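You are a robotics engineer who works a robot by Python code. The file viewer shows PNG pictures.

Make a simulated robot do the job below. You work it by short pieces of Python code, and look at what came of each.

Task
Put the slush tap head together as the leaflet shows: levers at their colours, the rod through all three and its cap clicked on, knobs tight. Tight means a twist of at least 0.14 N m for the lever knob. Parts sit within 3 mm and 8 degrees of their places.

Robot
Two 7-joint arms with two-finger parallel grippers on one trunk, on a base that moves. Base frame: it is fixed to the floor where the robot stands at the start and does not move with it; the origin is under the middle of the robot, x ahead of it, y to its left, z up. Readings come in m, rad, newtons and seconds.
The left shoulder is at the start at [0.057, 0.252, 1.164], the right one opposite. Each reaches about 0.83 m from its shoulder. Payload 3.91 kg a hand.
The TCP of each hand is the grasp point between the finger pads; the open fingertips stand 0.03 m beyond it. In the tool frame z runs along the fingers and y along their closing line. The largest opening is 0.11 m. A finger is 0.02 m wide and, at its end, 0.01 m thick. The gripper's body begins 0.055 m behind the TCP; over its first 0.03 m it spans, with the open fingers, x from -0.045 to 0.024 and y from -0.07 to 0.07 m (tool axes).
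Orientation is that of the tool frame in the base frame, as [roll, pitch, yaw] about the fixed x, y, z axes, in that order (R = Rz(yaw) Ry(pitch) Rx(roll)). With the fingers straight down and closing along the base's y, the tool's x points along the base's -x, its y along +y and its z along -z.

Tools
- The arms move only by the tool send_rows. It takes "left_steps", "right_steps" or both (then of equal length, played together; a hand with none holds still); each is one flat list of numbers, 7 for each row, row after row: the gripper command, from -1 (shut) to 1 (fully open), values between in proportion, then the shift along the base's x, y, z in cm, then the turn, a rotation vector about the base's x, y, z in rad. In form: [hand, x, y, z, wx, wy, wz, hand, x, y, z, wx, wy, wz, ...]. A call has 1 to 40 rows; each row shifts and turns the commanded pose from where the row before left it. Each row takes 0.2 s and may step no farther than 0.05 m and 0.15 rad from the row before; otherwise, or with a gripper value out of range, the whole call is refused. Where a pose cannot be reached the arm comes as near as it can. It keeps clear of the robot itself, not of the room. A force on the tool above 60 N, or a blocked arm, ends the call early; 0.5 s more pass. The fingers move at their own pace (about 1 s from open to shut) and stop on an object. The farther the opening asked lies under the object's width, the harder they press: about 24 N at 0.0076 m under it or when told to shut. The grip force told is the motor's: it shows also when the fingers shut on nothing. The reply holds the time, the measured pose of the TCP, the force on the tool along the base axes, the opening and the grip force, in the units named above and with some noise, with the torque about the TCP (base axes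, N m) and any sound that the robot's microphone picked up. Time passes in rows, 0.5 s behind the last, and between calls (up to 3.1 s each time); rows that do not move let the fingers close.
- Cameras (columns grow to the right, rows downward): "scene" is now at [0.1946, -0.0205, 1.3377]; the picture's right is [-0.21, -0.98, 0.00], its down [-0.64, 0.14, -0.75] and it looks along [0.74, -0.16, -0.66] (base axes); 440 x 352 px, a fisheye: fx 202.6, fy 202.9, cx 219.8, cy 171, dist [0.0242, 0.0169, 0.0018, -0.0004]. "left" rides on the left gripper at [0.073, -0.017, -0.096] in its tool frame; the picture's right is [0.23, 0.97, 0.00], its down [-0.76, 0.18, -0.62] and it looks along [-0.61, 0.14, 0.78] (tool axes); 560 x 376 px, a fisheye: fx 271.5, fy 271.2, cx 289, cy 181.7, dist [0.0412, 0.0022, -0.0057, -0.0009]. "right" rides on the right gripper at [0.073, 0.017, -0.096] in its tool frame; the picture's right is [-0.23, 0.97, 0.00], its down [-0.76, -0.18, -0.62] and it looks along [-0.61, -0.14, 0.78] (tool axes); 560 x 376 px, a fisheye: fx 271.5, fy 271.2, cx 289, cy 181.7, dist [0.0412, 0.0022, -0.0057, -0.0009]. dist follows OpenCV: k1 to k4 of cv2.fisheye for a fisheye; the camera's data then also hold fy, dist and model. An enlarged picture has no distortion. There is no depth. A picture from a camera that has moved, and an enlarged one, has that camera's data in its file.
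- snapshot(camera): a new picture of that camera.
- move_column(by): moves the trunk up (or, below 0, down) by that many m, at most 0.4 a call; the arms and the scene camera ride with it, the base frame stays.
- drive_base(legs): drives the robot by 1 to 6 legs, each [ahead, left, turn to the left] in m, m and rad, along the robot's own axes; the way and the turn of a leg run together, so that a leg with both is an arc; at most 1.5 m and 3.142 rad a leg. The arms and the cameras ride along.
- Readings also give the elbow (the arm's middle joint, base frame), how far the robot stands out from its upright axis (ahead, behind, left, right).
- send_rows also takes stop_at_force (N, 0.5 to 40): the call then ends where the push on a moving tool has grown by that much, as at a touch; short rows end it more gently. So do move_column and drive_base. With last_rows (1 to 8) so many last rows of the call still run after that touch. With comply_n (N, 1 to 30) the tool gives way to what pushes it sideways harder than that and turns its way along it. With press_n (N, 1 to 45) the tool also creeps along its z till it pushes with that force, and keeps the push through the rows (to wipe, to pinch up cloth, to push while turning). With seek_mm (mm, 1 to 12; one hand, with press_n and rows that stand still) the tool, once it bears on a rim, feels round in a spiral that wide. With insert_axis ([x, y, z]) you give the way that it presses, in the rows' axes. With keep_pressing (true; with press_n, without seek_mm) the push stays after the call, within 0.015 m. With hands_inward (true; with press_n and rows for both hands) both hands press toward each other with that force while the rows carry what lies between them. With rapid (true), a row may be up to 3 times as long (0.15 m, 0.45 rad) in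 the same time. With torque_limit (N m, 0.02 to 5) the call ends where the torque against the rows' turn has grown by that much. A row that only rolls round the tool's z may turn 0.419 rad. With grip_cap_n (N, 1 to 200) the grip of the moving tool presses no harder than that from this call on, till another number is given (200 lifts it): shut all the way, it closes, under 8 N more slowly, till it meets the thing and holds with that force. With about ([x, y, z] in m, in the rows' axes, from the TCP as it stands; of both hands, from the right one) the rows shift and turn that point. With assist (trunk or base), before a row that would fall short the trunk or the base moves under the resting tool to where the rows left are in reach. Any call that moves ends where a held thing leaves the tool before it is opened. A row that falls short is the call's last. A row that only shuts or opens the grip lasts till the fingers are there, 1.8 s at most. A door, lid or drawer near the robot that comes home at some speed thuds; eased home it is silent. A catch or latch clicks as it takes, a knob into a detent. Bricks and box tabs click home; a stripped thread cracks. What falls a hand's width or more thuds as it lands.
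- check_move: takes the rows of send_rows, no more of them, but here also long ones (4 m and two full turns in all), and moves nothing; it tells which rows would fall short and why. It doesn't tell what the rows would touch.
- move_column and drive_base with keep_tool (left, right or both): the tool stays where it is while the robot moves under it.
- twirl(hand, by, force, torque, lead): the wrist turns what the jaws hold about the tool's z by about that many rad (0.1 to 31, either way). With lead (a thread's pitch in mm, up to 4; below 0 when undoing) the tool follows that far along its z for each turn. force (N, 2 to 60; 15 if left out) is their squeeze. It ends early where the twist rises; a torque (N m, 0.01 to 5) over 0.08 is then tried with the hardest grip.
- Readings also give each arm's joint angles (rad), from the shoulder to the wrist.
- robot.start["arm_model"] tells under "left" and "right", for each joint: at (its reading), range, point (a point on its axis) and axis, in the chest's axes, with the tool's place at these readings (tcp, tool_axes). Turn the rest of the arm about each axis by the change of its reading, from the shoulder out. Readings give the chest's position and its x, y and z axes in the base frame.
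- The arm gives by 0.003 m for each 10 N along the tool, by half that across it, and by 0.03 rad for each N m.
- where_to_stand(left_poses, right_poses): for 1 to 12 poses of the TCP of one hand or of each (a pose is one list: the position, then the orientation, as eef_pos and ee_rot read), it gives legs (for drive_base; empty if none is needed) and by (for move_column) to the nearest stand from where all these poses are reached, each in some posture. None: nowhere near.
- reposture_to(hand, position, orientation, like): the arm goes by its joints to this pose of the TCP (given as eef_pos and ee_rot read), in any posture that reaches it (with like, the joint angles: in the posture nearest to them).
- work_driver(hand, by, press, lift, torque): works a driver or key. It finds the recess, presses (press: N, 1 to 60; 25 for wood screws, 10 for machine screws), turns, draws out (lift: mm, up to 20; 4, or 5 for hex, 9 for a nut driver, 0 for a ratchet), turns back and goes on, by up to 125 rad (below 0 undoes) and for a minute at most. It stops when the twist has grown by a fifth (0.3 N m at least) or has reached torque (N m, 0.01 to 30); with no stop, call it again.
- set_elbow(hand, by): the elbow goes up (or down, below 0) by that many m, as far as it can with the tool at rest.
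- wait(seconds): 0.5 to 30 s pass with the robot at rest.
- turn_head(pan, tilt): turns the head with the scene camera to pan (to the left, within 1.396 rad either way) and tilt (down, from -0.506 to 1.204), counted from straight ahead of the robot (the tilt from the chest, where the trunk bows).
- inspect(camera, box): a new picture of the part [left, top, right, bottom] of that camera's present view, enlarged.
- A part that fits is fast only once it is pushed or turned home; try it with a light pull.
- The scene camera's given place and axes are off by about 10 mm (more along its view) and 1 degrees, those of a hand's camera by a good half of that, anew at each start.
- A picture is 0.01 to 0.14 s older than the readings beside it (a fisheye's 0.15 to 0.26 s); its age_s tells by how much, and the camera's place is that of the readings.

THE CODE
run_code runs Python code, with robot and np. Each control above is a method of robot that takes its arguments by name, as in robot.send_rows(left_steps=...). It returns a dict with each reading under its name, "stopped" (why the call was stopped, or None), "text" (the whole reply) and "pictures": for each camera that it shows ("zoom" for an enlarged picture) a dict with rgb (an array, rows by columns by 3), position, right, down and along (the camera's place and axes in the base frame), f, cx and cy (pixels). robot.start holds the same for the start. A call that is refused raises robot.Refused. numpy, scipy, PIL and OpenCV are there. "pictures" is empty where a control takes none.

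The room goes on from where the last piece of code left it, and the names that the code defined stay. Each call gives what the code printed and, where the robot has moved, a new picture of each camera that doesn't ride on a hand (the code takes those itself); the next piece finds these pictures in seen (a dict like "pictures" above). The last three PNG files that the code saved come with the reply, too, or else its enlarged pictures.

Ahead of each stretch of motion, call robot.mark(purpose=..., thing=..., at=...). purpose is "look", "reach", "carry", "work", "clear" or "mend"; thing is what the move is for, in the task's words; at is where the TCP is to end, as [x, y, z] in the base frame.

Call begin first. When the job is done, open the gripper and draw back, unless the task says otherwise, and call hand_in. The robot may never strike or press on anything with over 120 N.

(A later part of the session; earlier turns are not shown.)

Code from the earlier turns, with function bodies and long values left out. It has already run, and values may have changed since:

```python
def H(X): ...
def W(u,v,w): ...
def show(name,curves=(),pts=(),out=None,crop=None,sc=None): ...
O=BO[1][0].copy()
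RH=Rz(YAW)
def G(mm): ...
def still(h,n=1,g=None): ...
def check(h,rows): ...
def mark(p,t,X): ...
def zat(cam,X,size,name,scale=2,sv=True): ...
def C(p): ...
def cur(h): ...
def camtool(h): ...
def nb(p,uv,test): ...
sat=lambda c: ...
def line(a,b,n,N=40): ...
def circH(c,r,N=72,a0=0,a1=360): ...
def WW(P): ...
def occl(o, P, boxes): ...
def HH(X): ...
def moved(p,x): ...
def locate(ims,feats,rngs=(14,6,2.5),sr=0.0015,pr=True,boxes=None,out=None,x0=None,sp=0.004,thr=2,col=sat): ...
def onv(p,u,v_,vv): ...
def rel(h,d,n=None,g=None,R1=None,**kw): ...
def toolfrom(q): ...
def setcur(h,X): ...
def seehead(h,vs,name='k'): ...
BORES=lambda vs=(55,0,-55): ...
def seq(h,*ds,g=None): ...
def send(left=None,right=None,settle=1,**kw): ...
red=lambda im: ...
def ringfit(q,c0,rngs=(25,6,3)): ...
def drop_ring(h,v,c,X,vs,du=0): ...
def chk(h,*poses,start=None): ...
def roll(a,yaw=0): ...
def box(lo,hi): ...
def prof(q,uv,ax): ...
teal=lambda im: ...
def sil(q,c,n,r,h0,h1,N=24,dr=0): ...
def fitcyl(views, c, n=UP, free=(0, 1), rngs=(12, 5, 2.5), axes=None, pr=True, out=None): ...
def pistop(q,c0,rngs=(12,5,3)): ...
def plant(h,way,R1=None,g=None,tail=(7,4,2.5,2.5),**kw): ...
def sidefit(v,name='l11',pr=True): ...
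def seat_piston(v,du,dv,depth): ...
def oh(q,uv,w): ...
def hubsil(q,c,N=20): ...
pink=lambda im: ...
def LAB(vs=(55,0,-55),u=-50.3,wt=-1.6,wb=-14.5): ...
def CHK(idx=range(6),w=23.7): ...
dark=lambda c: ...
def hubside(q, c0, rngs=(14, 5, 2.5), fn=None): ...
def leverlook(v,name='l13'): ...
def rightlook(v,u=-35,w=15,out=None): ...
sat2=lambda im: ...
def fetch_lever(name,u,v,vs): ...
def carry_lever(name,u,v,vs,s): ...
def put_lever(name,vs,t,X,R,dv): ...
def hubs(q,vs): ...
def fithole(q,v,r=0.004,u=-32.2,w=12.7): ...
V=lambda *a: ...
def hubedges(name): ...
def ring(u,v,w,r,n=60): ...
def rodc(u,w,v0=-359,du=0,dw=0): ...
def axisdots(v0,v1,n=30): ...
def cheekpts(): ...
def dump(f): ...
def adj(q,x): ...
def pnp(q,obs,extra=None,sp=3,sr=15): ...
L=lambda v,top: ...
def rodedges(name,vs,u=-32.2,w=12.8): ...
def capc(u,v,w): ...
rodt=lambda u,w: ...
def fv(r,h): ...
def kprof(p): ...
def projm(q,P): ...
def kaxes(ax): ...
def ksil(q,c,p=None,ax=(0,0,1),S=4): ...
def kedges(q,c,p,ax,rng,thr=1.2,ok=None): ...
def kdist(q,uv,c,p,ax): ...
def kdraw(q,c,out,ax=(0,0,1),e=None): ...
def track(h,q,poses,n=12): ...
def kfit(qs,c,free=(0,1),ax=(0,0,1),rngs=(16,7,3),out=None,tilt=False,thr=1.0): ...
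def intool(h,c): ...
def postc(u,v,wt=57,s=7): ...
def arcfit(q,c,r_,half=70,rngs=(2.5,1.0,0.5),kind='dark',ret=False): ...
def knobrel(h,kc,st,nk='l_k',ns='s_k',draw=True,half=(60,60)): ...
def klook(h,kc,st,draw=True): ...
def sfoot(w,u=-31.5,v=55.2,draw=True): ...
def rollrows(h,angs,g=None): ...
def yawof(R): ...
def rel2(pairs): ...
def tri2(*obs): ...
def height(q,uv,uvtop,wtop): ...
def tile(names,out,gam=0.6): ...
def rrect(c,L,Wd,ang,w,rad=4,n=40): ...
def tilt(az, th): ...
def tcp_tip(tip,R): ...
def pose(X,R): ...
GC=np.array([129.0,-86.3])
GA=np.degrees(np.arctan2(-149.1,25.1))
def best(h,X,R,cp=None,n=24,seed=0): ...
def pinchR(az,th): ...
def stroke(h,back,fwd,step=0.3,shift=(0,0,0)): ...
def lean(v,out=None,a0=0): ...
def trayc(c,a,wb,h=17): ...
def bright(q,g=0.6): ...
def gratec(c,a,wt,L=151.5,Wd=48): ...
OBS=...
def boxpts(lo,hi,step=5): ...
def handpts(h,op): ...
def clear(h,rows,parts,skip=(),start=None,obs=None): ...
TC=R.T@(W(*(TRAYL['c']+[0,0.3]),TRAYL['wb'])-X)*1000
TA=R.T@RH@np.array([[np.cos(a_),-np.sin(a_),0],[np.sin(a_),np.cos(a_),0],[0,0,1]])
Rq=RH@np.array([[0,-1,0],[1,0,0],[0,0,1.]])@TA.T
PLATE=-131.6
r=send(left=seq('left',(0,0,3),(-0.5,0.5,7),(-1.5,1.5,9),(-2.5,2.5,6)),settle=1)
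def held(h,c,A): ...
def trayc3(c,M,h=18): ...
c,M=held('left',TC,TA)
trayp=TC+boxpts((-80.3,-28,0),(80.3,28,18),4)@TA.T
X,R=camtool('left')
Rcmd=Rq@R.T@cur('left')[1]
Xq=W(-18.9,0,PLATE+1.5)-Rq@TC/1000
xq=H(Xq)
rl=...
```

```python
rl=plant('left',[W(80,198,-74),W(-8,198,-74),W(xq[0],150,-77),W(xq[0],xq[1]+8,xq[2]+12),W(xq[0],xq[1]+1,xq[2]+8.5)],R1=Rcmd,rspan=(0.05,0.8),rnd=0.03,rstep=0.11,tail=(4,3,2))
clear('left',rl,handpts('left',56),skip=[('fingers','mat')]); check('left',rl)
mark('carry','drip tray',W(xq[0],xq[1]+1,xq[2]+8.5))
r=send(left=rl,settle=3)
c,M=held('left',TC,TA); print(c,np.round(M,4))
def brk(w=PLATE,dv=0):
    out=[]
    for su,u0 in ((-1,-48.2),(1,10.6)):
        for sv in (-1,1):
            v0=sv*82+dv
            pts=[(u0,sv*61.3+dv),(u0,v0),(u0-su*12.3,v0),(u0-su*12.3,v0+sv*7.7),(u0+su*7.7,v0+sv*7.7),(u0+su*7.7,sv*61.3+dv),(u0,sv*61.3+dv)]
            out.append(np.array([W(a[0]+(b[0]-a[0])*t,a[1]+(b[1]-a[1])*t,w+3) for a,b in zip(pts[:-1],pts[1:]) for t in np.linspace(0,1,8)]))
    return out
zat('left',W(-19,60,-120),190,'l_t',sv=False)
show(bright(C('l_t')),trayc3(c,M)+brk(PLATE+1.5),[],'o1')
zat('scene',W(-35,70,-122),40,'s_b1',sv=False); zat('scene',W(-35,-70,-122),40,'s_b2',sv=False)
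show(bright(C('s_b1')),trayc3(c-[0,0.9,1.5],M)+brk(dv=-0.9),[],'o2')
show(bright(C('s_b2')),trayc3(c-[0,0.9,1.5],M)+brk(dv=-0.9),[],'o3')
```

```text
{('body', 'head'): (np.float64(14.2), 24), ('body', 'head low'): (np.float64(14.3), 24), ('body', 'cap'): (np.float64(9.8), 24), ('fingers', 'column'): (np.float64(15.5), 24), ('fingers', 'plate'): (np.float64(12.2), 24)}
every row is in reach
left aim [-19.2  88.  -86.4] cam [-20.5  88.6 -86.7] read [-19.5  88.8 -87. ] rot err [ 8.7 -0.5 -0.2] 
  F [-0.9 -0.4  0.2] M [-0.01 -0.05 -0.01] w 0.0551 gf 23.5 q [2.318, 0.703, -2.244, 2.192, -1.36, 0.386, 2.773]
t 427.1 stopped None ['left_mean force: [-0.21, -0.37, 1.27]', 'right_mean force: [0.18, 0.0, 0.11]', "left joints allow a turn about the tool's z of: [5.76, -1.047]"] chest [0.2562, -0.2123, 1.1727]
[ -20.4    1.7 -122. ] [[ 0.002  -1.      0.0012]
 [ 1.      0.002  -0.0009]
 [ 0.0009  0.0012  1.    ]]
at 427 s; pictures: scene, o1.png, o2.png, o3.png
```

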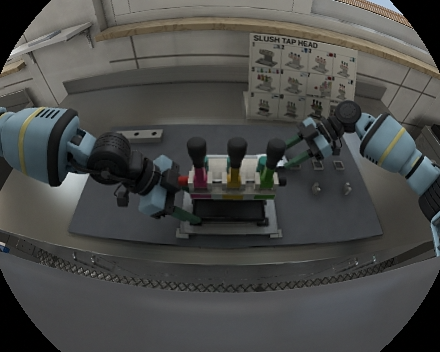

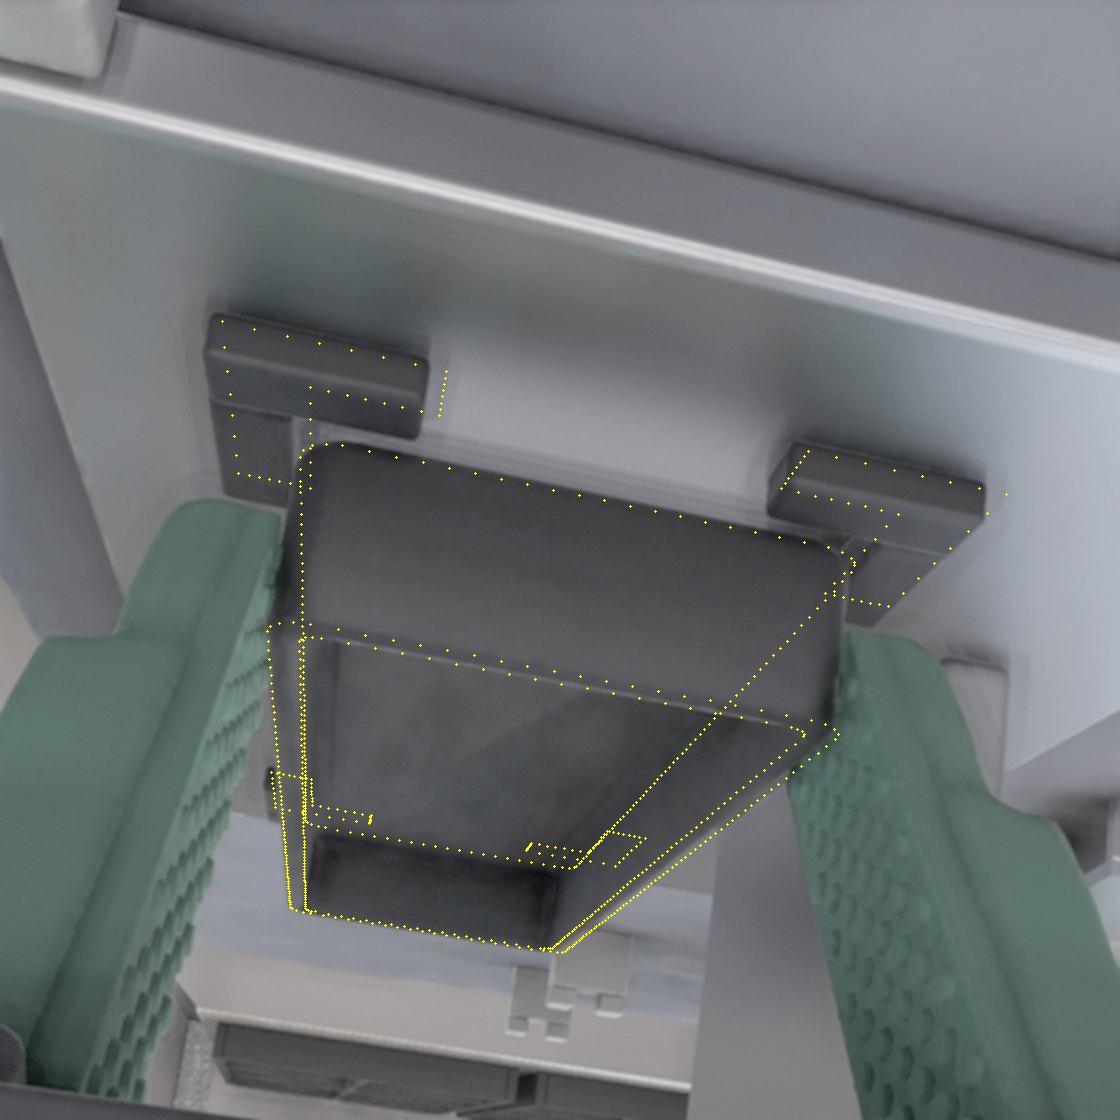

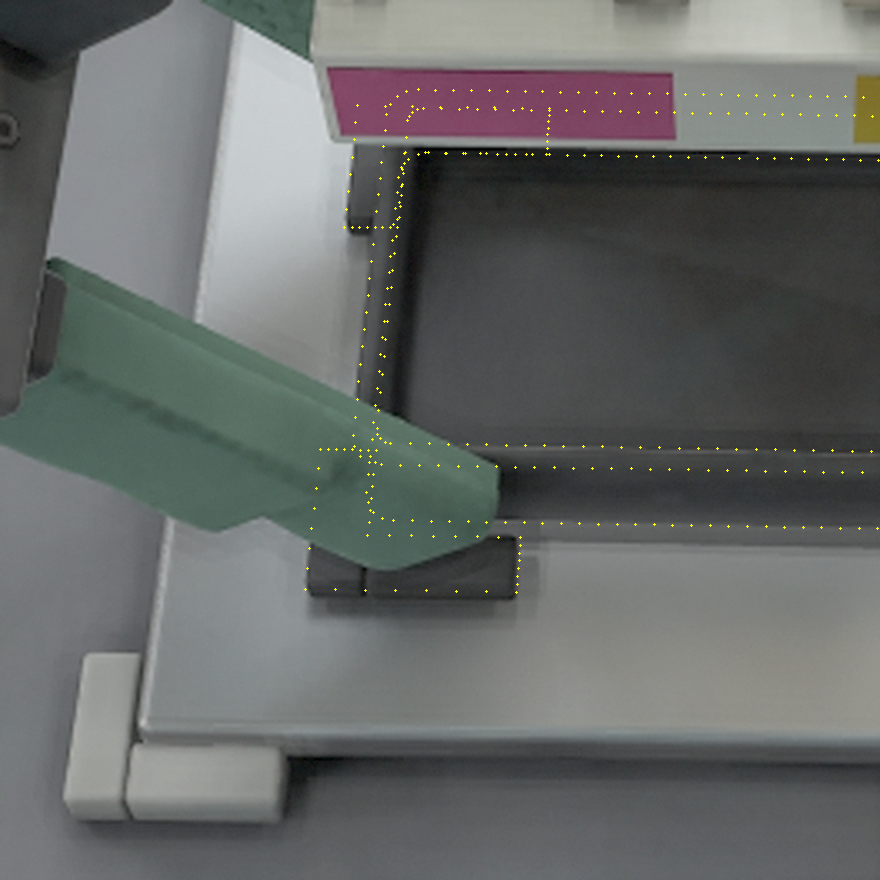

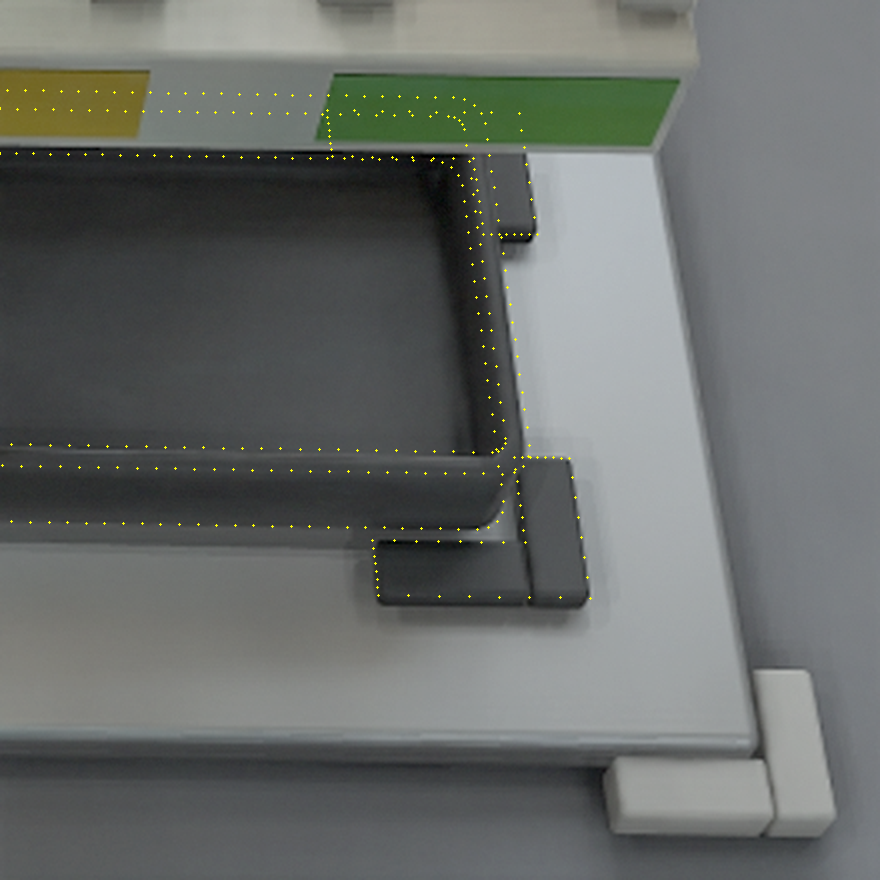

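```python
mark('carry','drip tray',cur('left')[0]+RH@np.array([0,-1.6,-6])/1000)
r=send(left=seq('left',(0,-1.6,-0.6),*[(0,0,-1.0)]*7),stop_at_force=2.0)
c,M=held('left',TC,TA); print(c)
zat('left',W(-19,60,-120),190,'l_t',sv=False)
show(bright(C('l_t')),[],[],'o1')
zat('scene',W(-35,70,-122),40,'s_b1',sv=False); zat('scene',W(-35,-70,-122),40,'s_b2',sv=False)
show(bright(C('s_b1')),trayc3(np.array([-18.9,-0.9,PLATE]),M)+brk(dv=-0.9),[],'o2')
show(bright(C('s_b2')),trayc3(np.array([-18.9,-0.9,PLATE]),M)+brk(dv=-0.9),[],'o3')
```

```text
left aim [-19.2  86.4 -94. ] cam [-18.6  85.6 -90.4] read [-20.4  85.5 -91.8] rot err [ 9.7 -0.1  0.4] 
  F [0.  0.2 0.6] M [ 0.04 -0.01  0.  ] w 0.0551 gf 23.8 q [2.309, 0.688, -2.25, 2.183, -1.377, 0.375, 2.787]
t 429.3 stopped stopped in row 8 (left hand): the force on the tool changed by as much as was asked; the commanded pose now lies on the row's line, as far along as the tool got ["left joints allow a turn about the tool's z of: [5.76, -1.047]", "stopped in row 8 (left hand): the force on the tool changed by as much as was asked; the commanded pose now lies on the row's line, as far along as the tool got"] chest [0.2562, -0.2122, 1.1727]
[ -18.4   -1.3 -125.8]
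at 429 s; pictures: scene, o1.png, o2.png, o3.png
```

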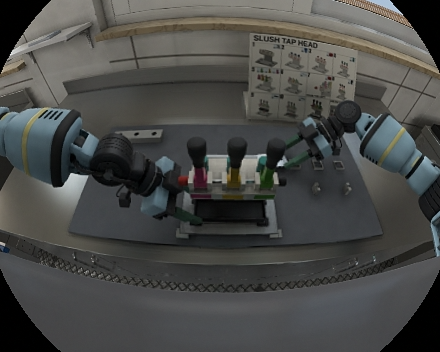

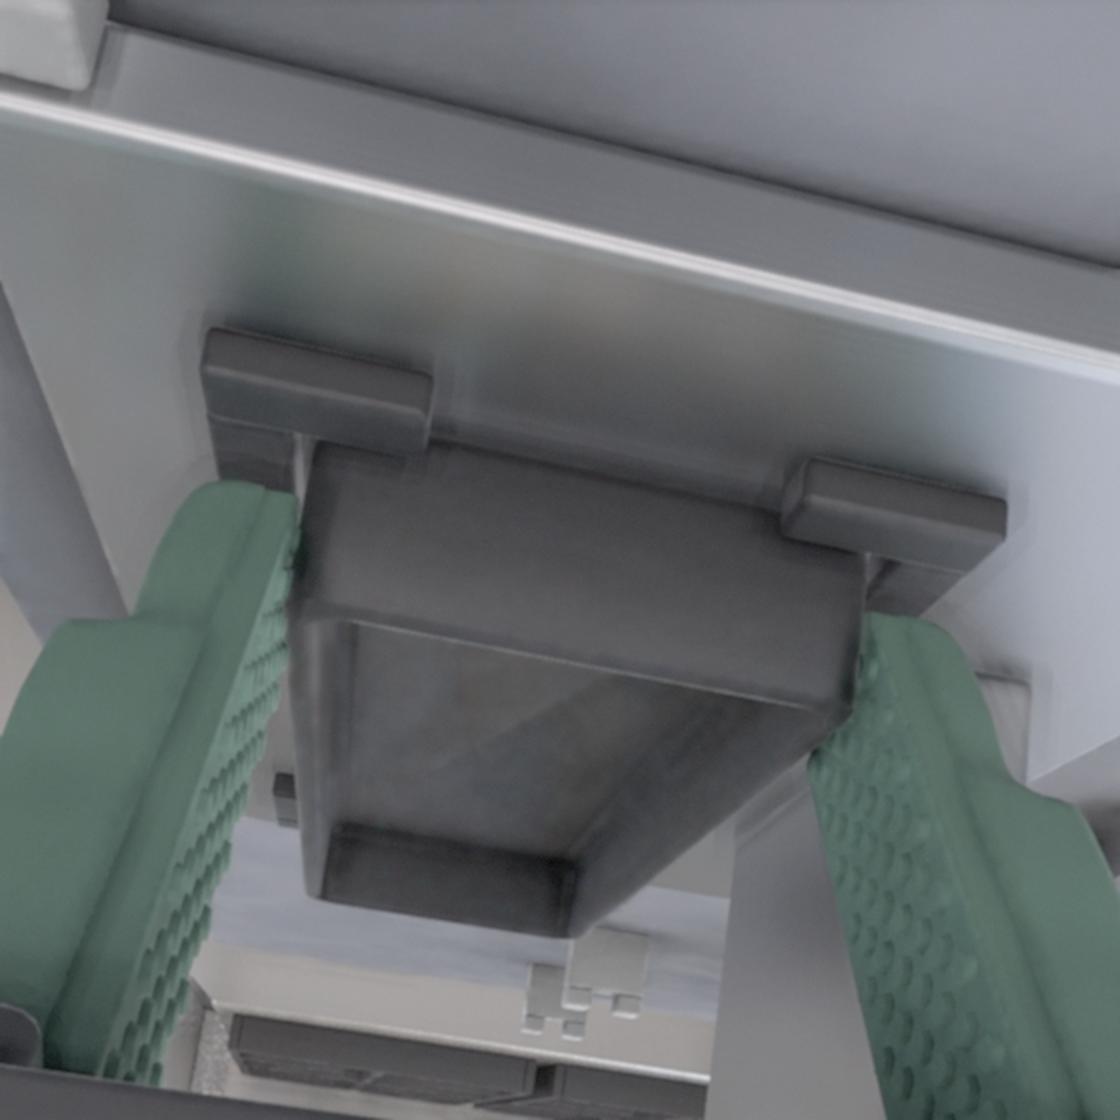

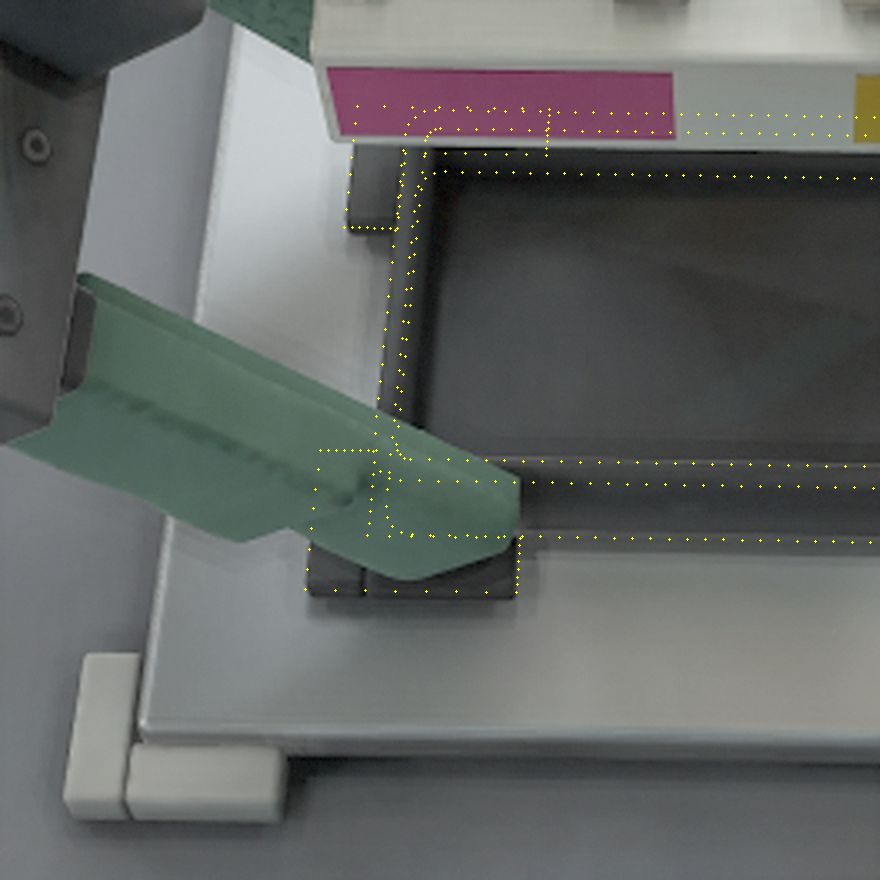

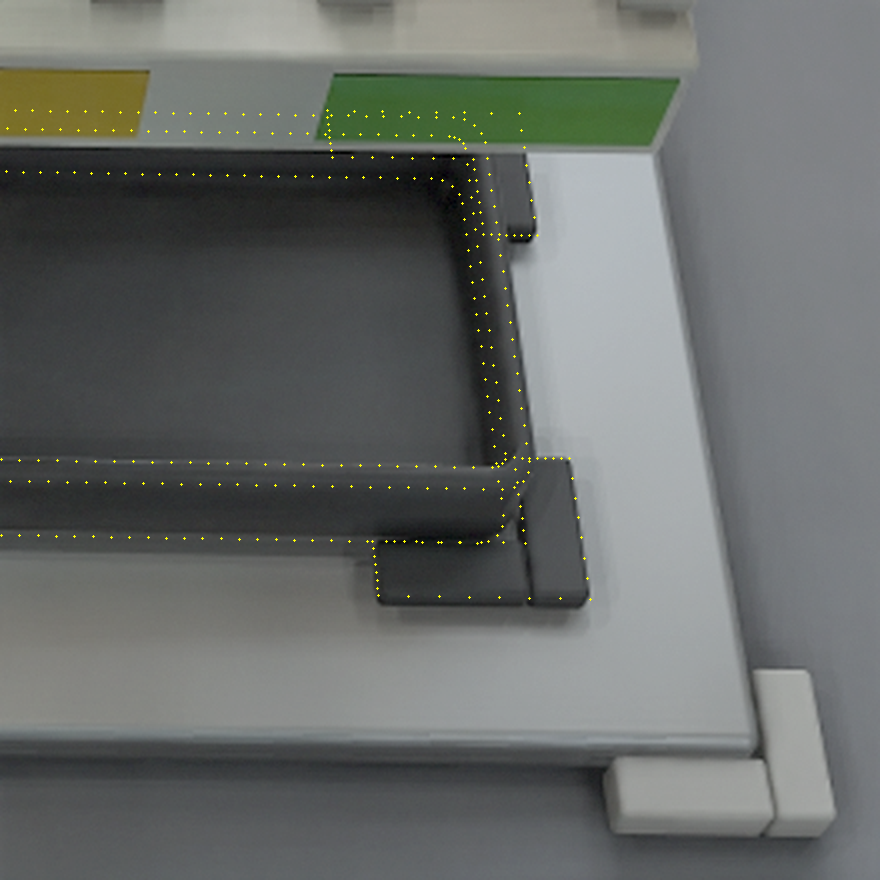

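```python
mark('clear','drip tray',W(-19,175,-66))
r=send(left=still('left',1,G(65)),settle=0)
X,R=camtool('right'); GT=R.T@(W(*(GC+[-0.5,0]),-124.0)-X)*1000
a_=np.radians(GA); GAx=R.T@RH@np.array([[np.cos(a_),-np.sin(a_),0],[np.sin(a_),np.cos(a_),0],[0,0,1]])
print('grate top centre in tool',GT,np.round(GAx,3))
c0=H(cur('left')[0])
rl=plant('left',[W(c0[0],c0[1]+25,c0[2]+12),W(-19,175,-66)],g=G(76),gspan=(0.5,0.9),step=0.02,tail=(4,2.5))
rr=V(still('right',2),seq('right',(0,0,2),(0,-0.5,5),(0,-1.5,8),(0,-2.5,9),(0,-3,6),(0,-2,3)))
clear('left',rl,handpts('left',66),skip=[('fingers','mat')])
mark('carry','grate',cur('right')[0]+RH@np.array([0,-9.5,33])/1000)
r=send(left=rl,right=rr,settle=2)
def gratec3(c,M,L=151.5,Wd=48):
    out=[]
    for P in gratec((0,0),0,0,L,Wd):
        P=(P-O)@RH*1000; out.append(O+(c+P@M.T)@RH.T/1000)
    return out
c,M=held('right',GT,GAx); print(c,M[:,0])
zat('right',W(*(c+M[:,0]*50-[0,0,4])),150,'r_g',sv=False)
show(bright(C('r_g'),0.8),gratec3(c,M),[],'o2')
zat('scene',W(-30,0,-122),115,'s_t',sv=False); show(bright(C('s_t')),[],[],'o3')
```

```text
left aim [-18.6  85.6 -90.4] cam [-18.6  85.6 -90.4] read [-20.5  85.5 -91.8] rot err [10.1 -0.4  0.1] 
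  F [-1.3  0.5  0. ] M [ 0.03 -0.02 -0.02] w 0.065 gf 0.1 q [2.311, 0.688, -2.251, 2.183, -1.379, 0.375, 2.789]
t 429.9 stopped None ['left_mean force: [0.07, -0.14, 0.03]', 'right_mean force: [-0.11, 0.09, -0.15]', "left joints allow a turn about the tool's z of: [5.76, -1.047]"] chest [0.2562, -0.2122, 1.1727]
grate top centre in tool [-41.46     0.0047  75.712 ] [[ 0.667 -0.001 -0.745]
 [ 0.001 -1.     0.002]
 [-0.745 -0.002 -0.667]]
{('body', 'head'): (np.float64(14.5), 0), ('body', 'head low'): (np.float64(14.5), 0), ('body', 'cap'): (np.float64(11.5), 0), ('fingers', 'column'): (np.float64(12.5), 0), ('fingers', 'plate'): (np.float64(9.4), 0)}
left aim [-19. 175. -66.] cam [-20.7 175.9 -69.1] read [-21.5 177.9 -68.1] rot err [ 9.8 -1.   0.2] 
  F [-0.6 -0.3  0.2] M [0.01 0.03 0.02] w 0.076 gf 0.1 q [2.325, 1.037, -2.192, 2.225, -1.166, 0.618, 2.41]
right aim [ 143.9 -180.7  -69.8] cam [ 143.2 -179.5  -71.6] read [ 143.8 -180.9  -71.4] rot err [ 1.2  2.1 -1.1] 
  F [-0.6 -0.8 -0.8] M [-0.07 -0.03  0.  ] w 0.0478 gf 23.6 q [1.648, 0.815, -1.29, 1.389, 2.143, -1.279, -1.321]
t 432.2 stopped None ['left_mean force: [0.1, -0.25, 0.26]', 'right_mean force: [0.09, -0.18, -0.79]', "left joints allow a turn about the tool's z of: [5.411, -0.873]", "right joints allow a turn about the tool's z of: [4.712, -1.745]"] chest [0.2563, -0.2123, 1.1727]
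[129.3 -96.6 -91.3] [ 0.1641 -0.9864  0.0019]
at 432 s; pictures: scene, o2.png, o3.png
```

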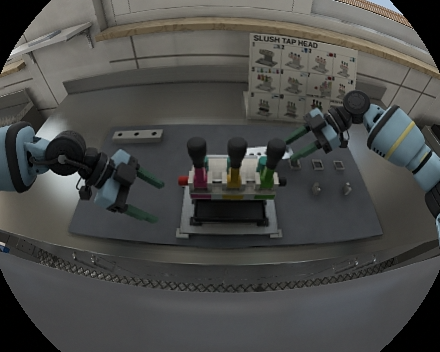

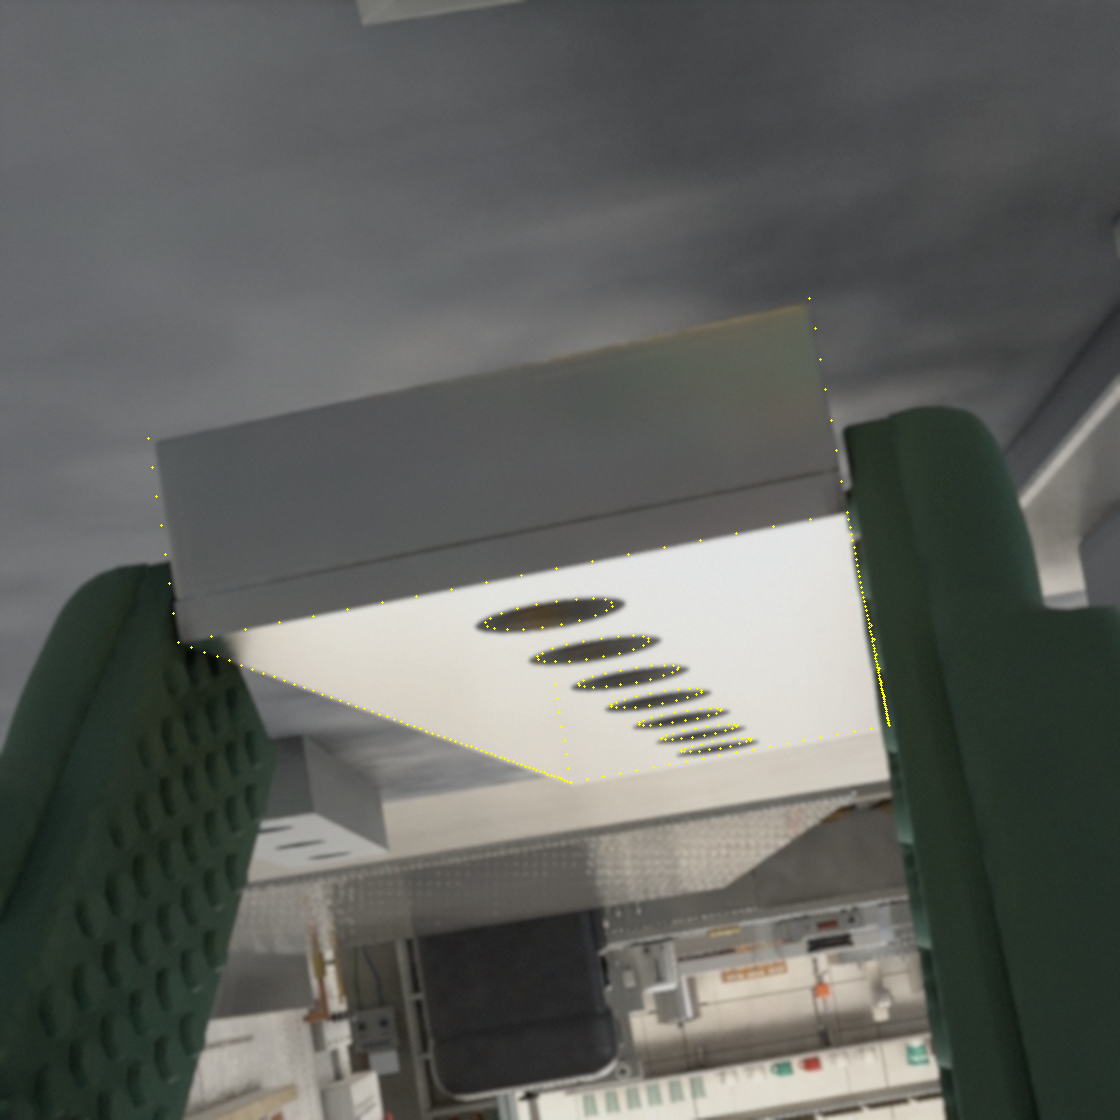

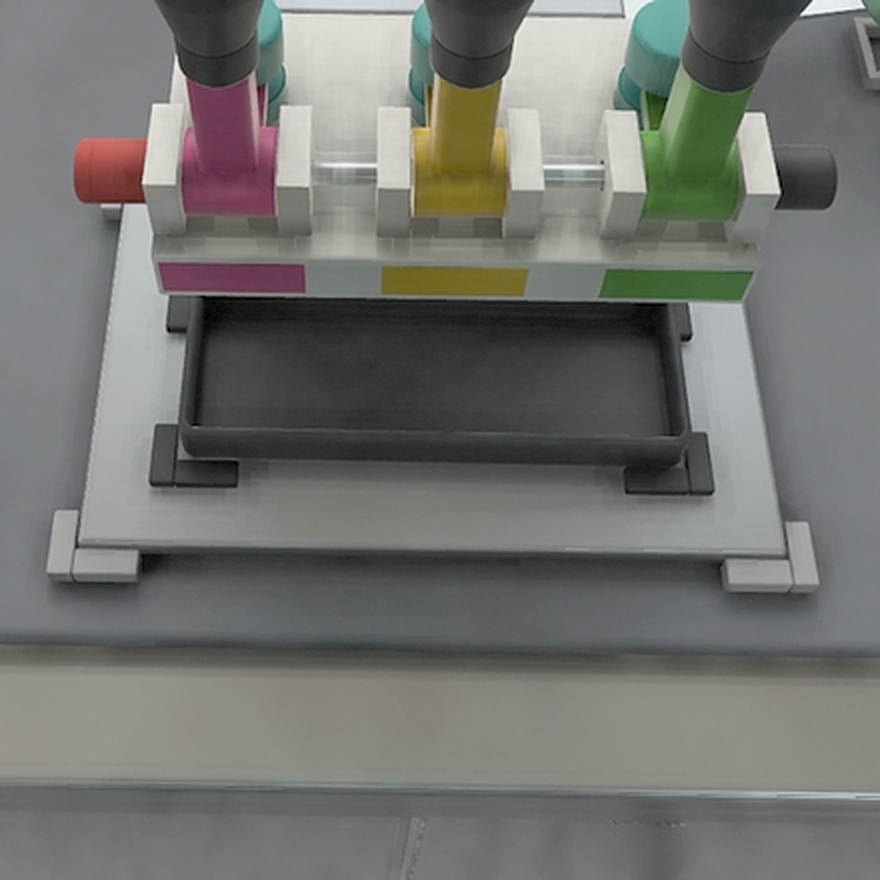

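```python
zat('left',W(-19,40,-120),100,'l_t',sv=False)
show(bright(C('l_t')),[],[],'o1')
zat('scene',W(-35,70,-122),40,'s_b1',sv=False); zat('scene',W(-35,-70,-122),40,'s_b2',sv=False)
I3=np.array([[0,-1,0],[1,0,0],[0,0,1.]])
show(bright(C('s_b1')),trayc3(np.array([-18.7,-1.3,PLATE]),I3)+brk(dv=-0.9),[],'o2')
show(bright(C('s_b2')),trayc3(np.array([-18.7,-1.3,PLATE]),I3)+brk(dv=-0.9),[],'o3')
OBS['tray']=(-47,9.5,-81,80,-132,-113.6)
gratep=GT+np.vstack([boxpts((-76,-24,-3),(76,24,0),4),boxpts((-76,-24,-15),(-73,24,0),4),boxpts((73,-24,-15),(76,24,0),4)])@GAx.T
Mg=np.array([[0,1,0],[-1,0,0],[0,0,1.]]); Rh=RH@Mg@GAx.T
X,R=camtool('right'); Rcmd=Rh@R.T@cur('right')[1]
Xh=W(-18.7,-0.4,-113.6+1.0+15+5)-Rh@GT/1000; xh=H(Xh); print(xh)
rr=plant('right',[W(125,-250,-66),W(xh[0]+5,-250,-66),W(xh[0],-170,-68),W(xh[0],xh[1]-8,xh[2]+1),Xh],R1=Rcmd,rspan=(0.05,0.55),rnd=0.045,tail=(5,3,2.5),step=0.025)
print(len(rr)); clear('right',rr,dict(handpts('right',48),grate=gratep)); check('right',rr)
```

```text
[-18.6 -84.5 -73. ]
19
{('body', 'head'): (np.float64(20.7), 18), ('body', 'head low'): (np.float64(20.7), 18), ('body', 'rodhead'): (np.float64(8.3), 18), ('fingers', 'noz'): (np.float64(15.0), 18), ('fingers', 'column'): (np.float64(15.2), 18), ('fingers', 'sup1'): (np.float64(15.2), 8), ('fingers', 'tray'): (np.float64(13.1), 18), ('grate', 'plate'): (np.float64(20.1), 18), ('grate', 'sup1'): (np.float64(8.3), 8), ('grate', 'tray'): (np.float64(5.7), 18)}
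every row is in reach
at 432 s; pictures: scene, o1.png, o2.png, o3.png
```

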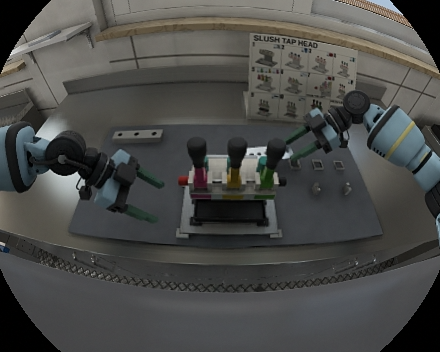

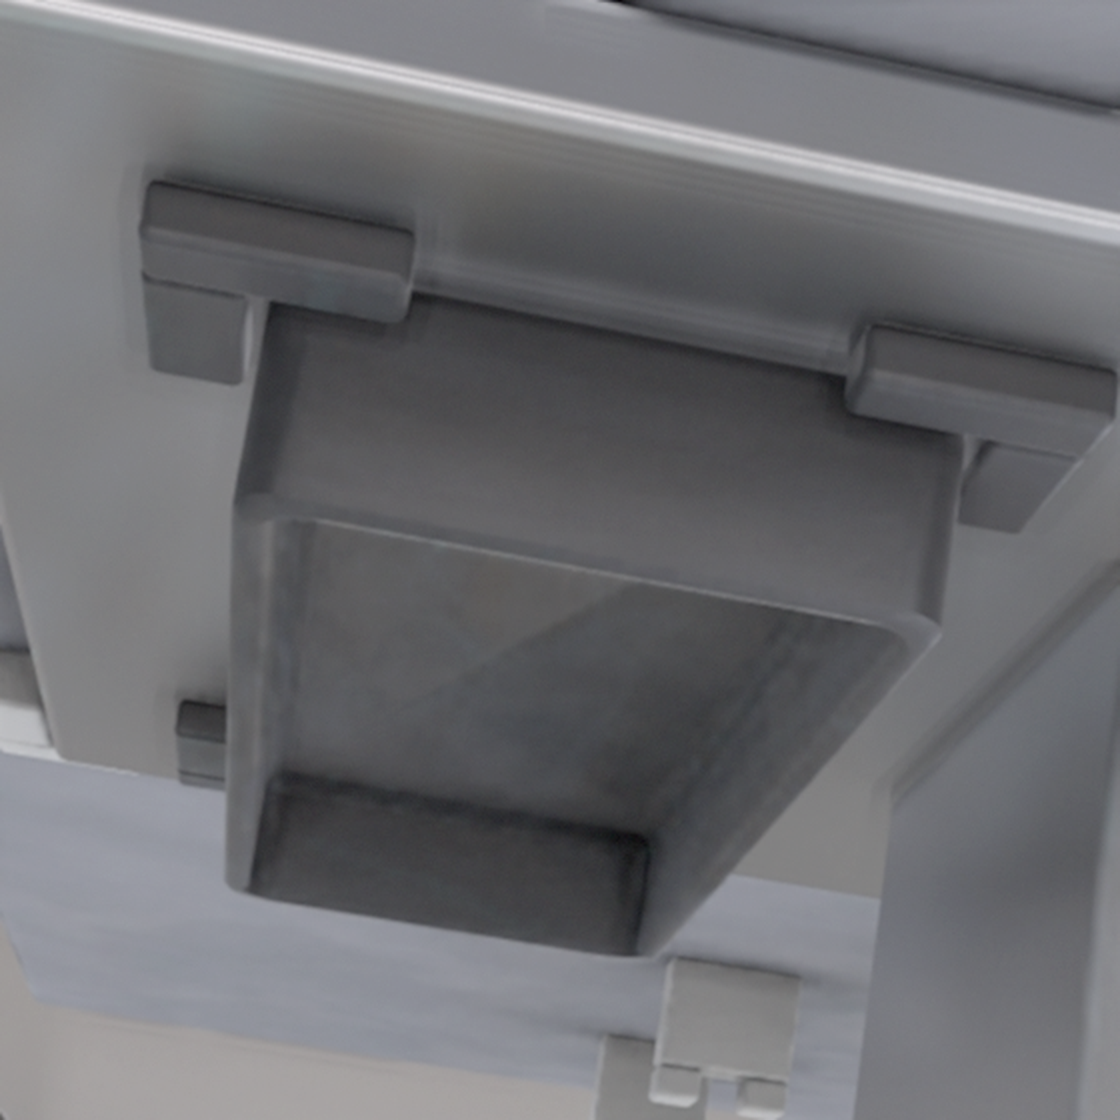

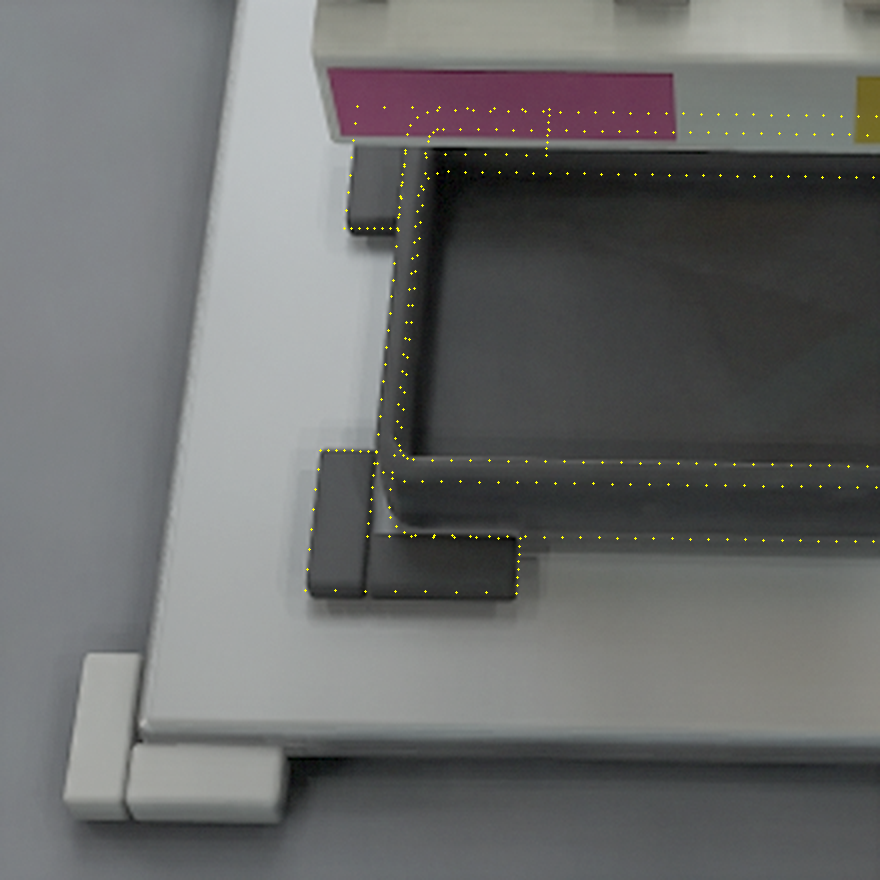

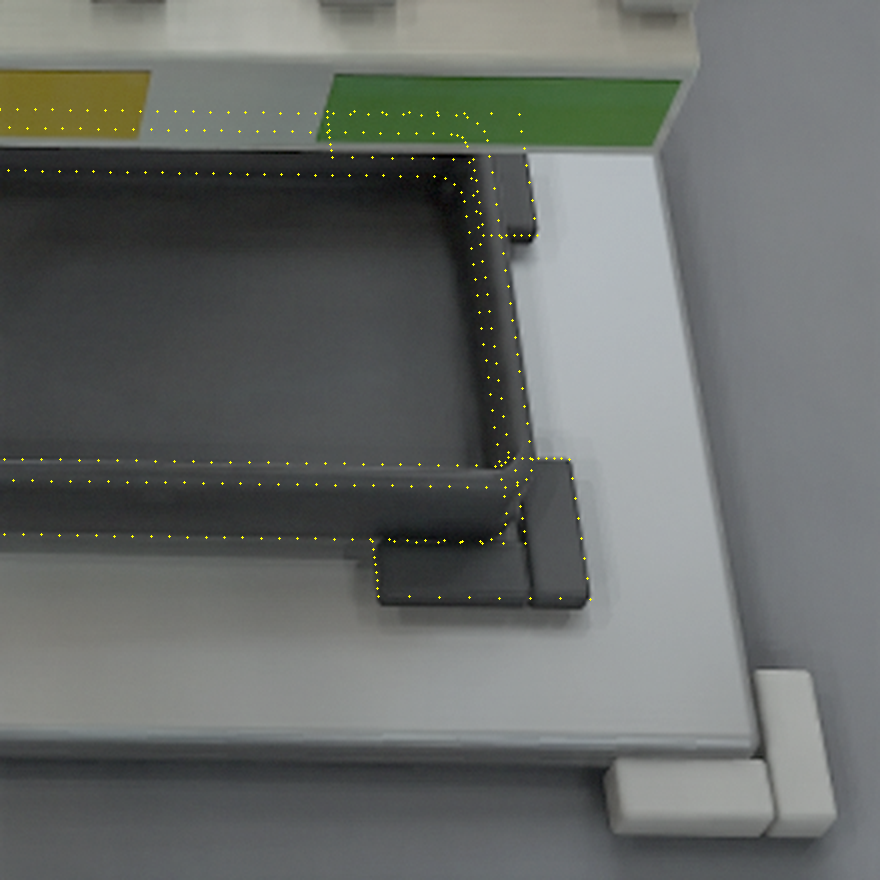

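```python
rr=plant('right',[W(125,-250,-61),W(xh[0]+5,-250,-61),W(xh[0],-170,-66),W(xh[0],xh[1]-10,xh[2]+1),Xh],R1=Rcmd,rspan=(0.05,0.55),rnd=0.045,tail=(5,3,2.5),step=0.022)
print(len(rr)); clear('right',rr,dict(handpts('right',48),grate=gratep))
mark('carry','grate',Xh)
r=send(right=rr,settle=3)
c,M=held('right',GT,GAx); print(c,np.round(M,4))
zat('left',W(-19,40,-108),100,'l_t',sv=False)
show(bright(C('l_t')),[],[],'o1')
zat('right',W(-19,-60,-105),170,'r_g',sv=False)
show(bright(C('r_g')),gratec3(c,M)+trayc3(np.array([-18.7,-0.6,PLATE+1]),I3),[],'o2')
zat('scene',W(-35,70,-110),40,'s_b1',sv=False); zat('scene',W(-35,-70,-110),40,'s_b2',sv=False); tile(['s_b1','s_b2'],'o3',0.7)
```

```text
21
{('body', 'head'): (np.float64(20.7), 20), ('body', 'head low'): (np.float64(20.7), 20), ('body', 'rodhead'): (np.float64(8.3), 20), ('fingers', 'noz'): (np.float64(15.0), 20), ('fingers', 'column'): (np.float64(15.2), 20), ('fingers', 'sup1'): (np.float64(19.7), 10), ('fingers', 'tray'): (np.float64(13.1), 20), ('grate', 'column'): (np.float64(21.2), 11), ('grate', 'plate'): (np.float64(20.1), 20), ('grate', 'sup1'): (np.float64(13.3), 9), ('grate', 'tray'): (np.float64(5.7), 20)}
right aim [-18.6 -84.5 -73. ] cam [-20.6 -84.3 -74.3] read [-19.4 -83.6 -74.5] rot err [8.2 7.4 0.7] 
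  F [ 0.4 -0.4 -1.4] M [-0.08  0.04 -0.02] w 0.0478 gf 23.7 q [1.587, 1.018, -1.412, 2.208, 1.712, -0.782, -0.572]
t 437.1 stopped None ['left_mean force: [-0.24, 0.22, -0.38]', 'right_mean force: [0.14, -0.01, -0.87]', "right joints allow a turn about the tool's z of: [4.363, -2.443]"] chest [0.2571, -0.2119, 1.1718]
[-21.   -0.1 -93.3] [[ 0.0018  1.      0.0055]
 [-1.      0.0018 -0.0067]
 [-0.0067 -0.0055  1.    ]]
at 437 s; pictures: scene, o1.png, o2.png, o3.png
```

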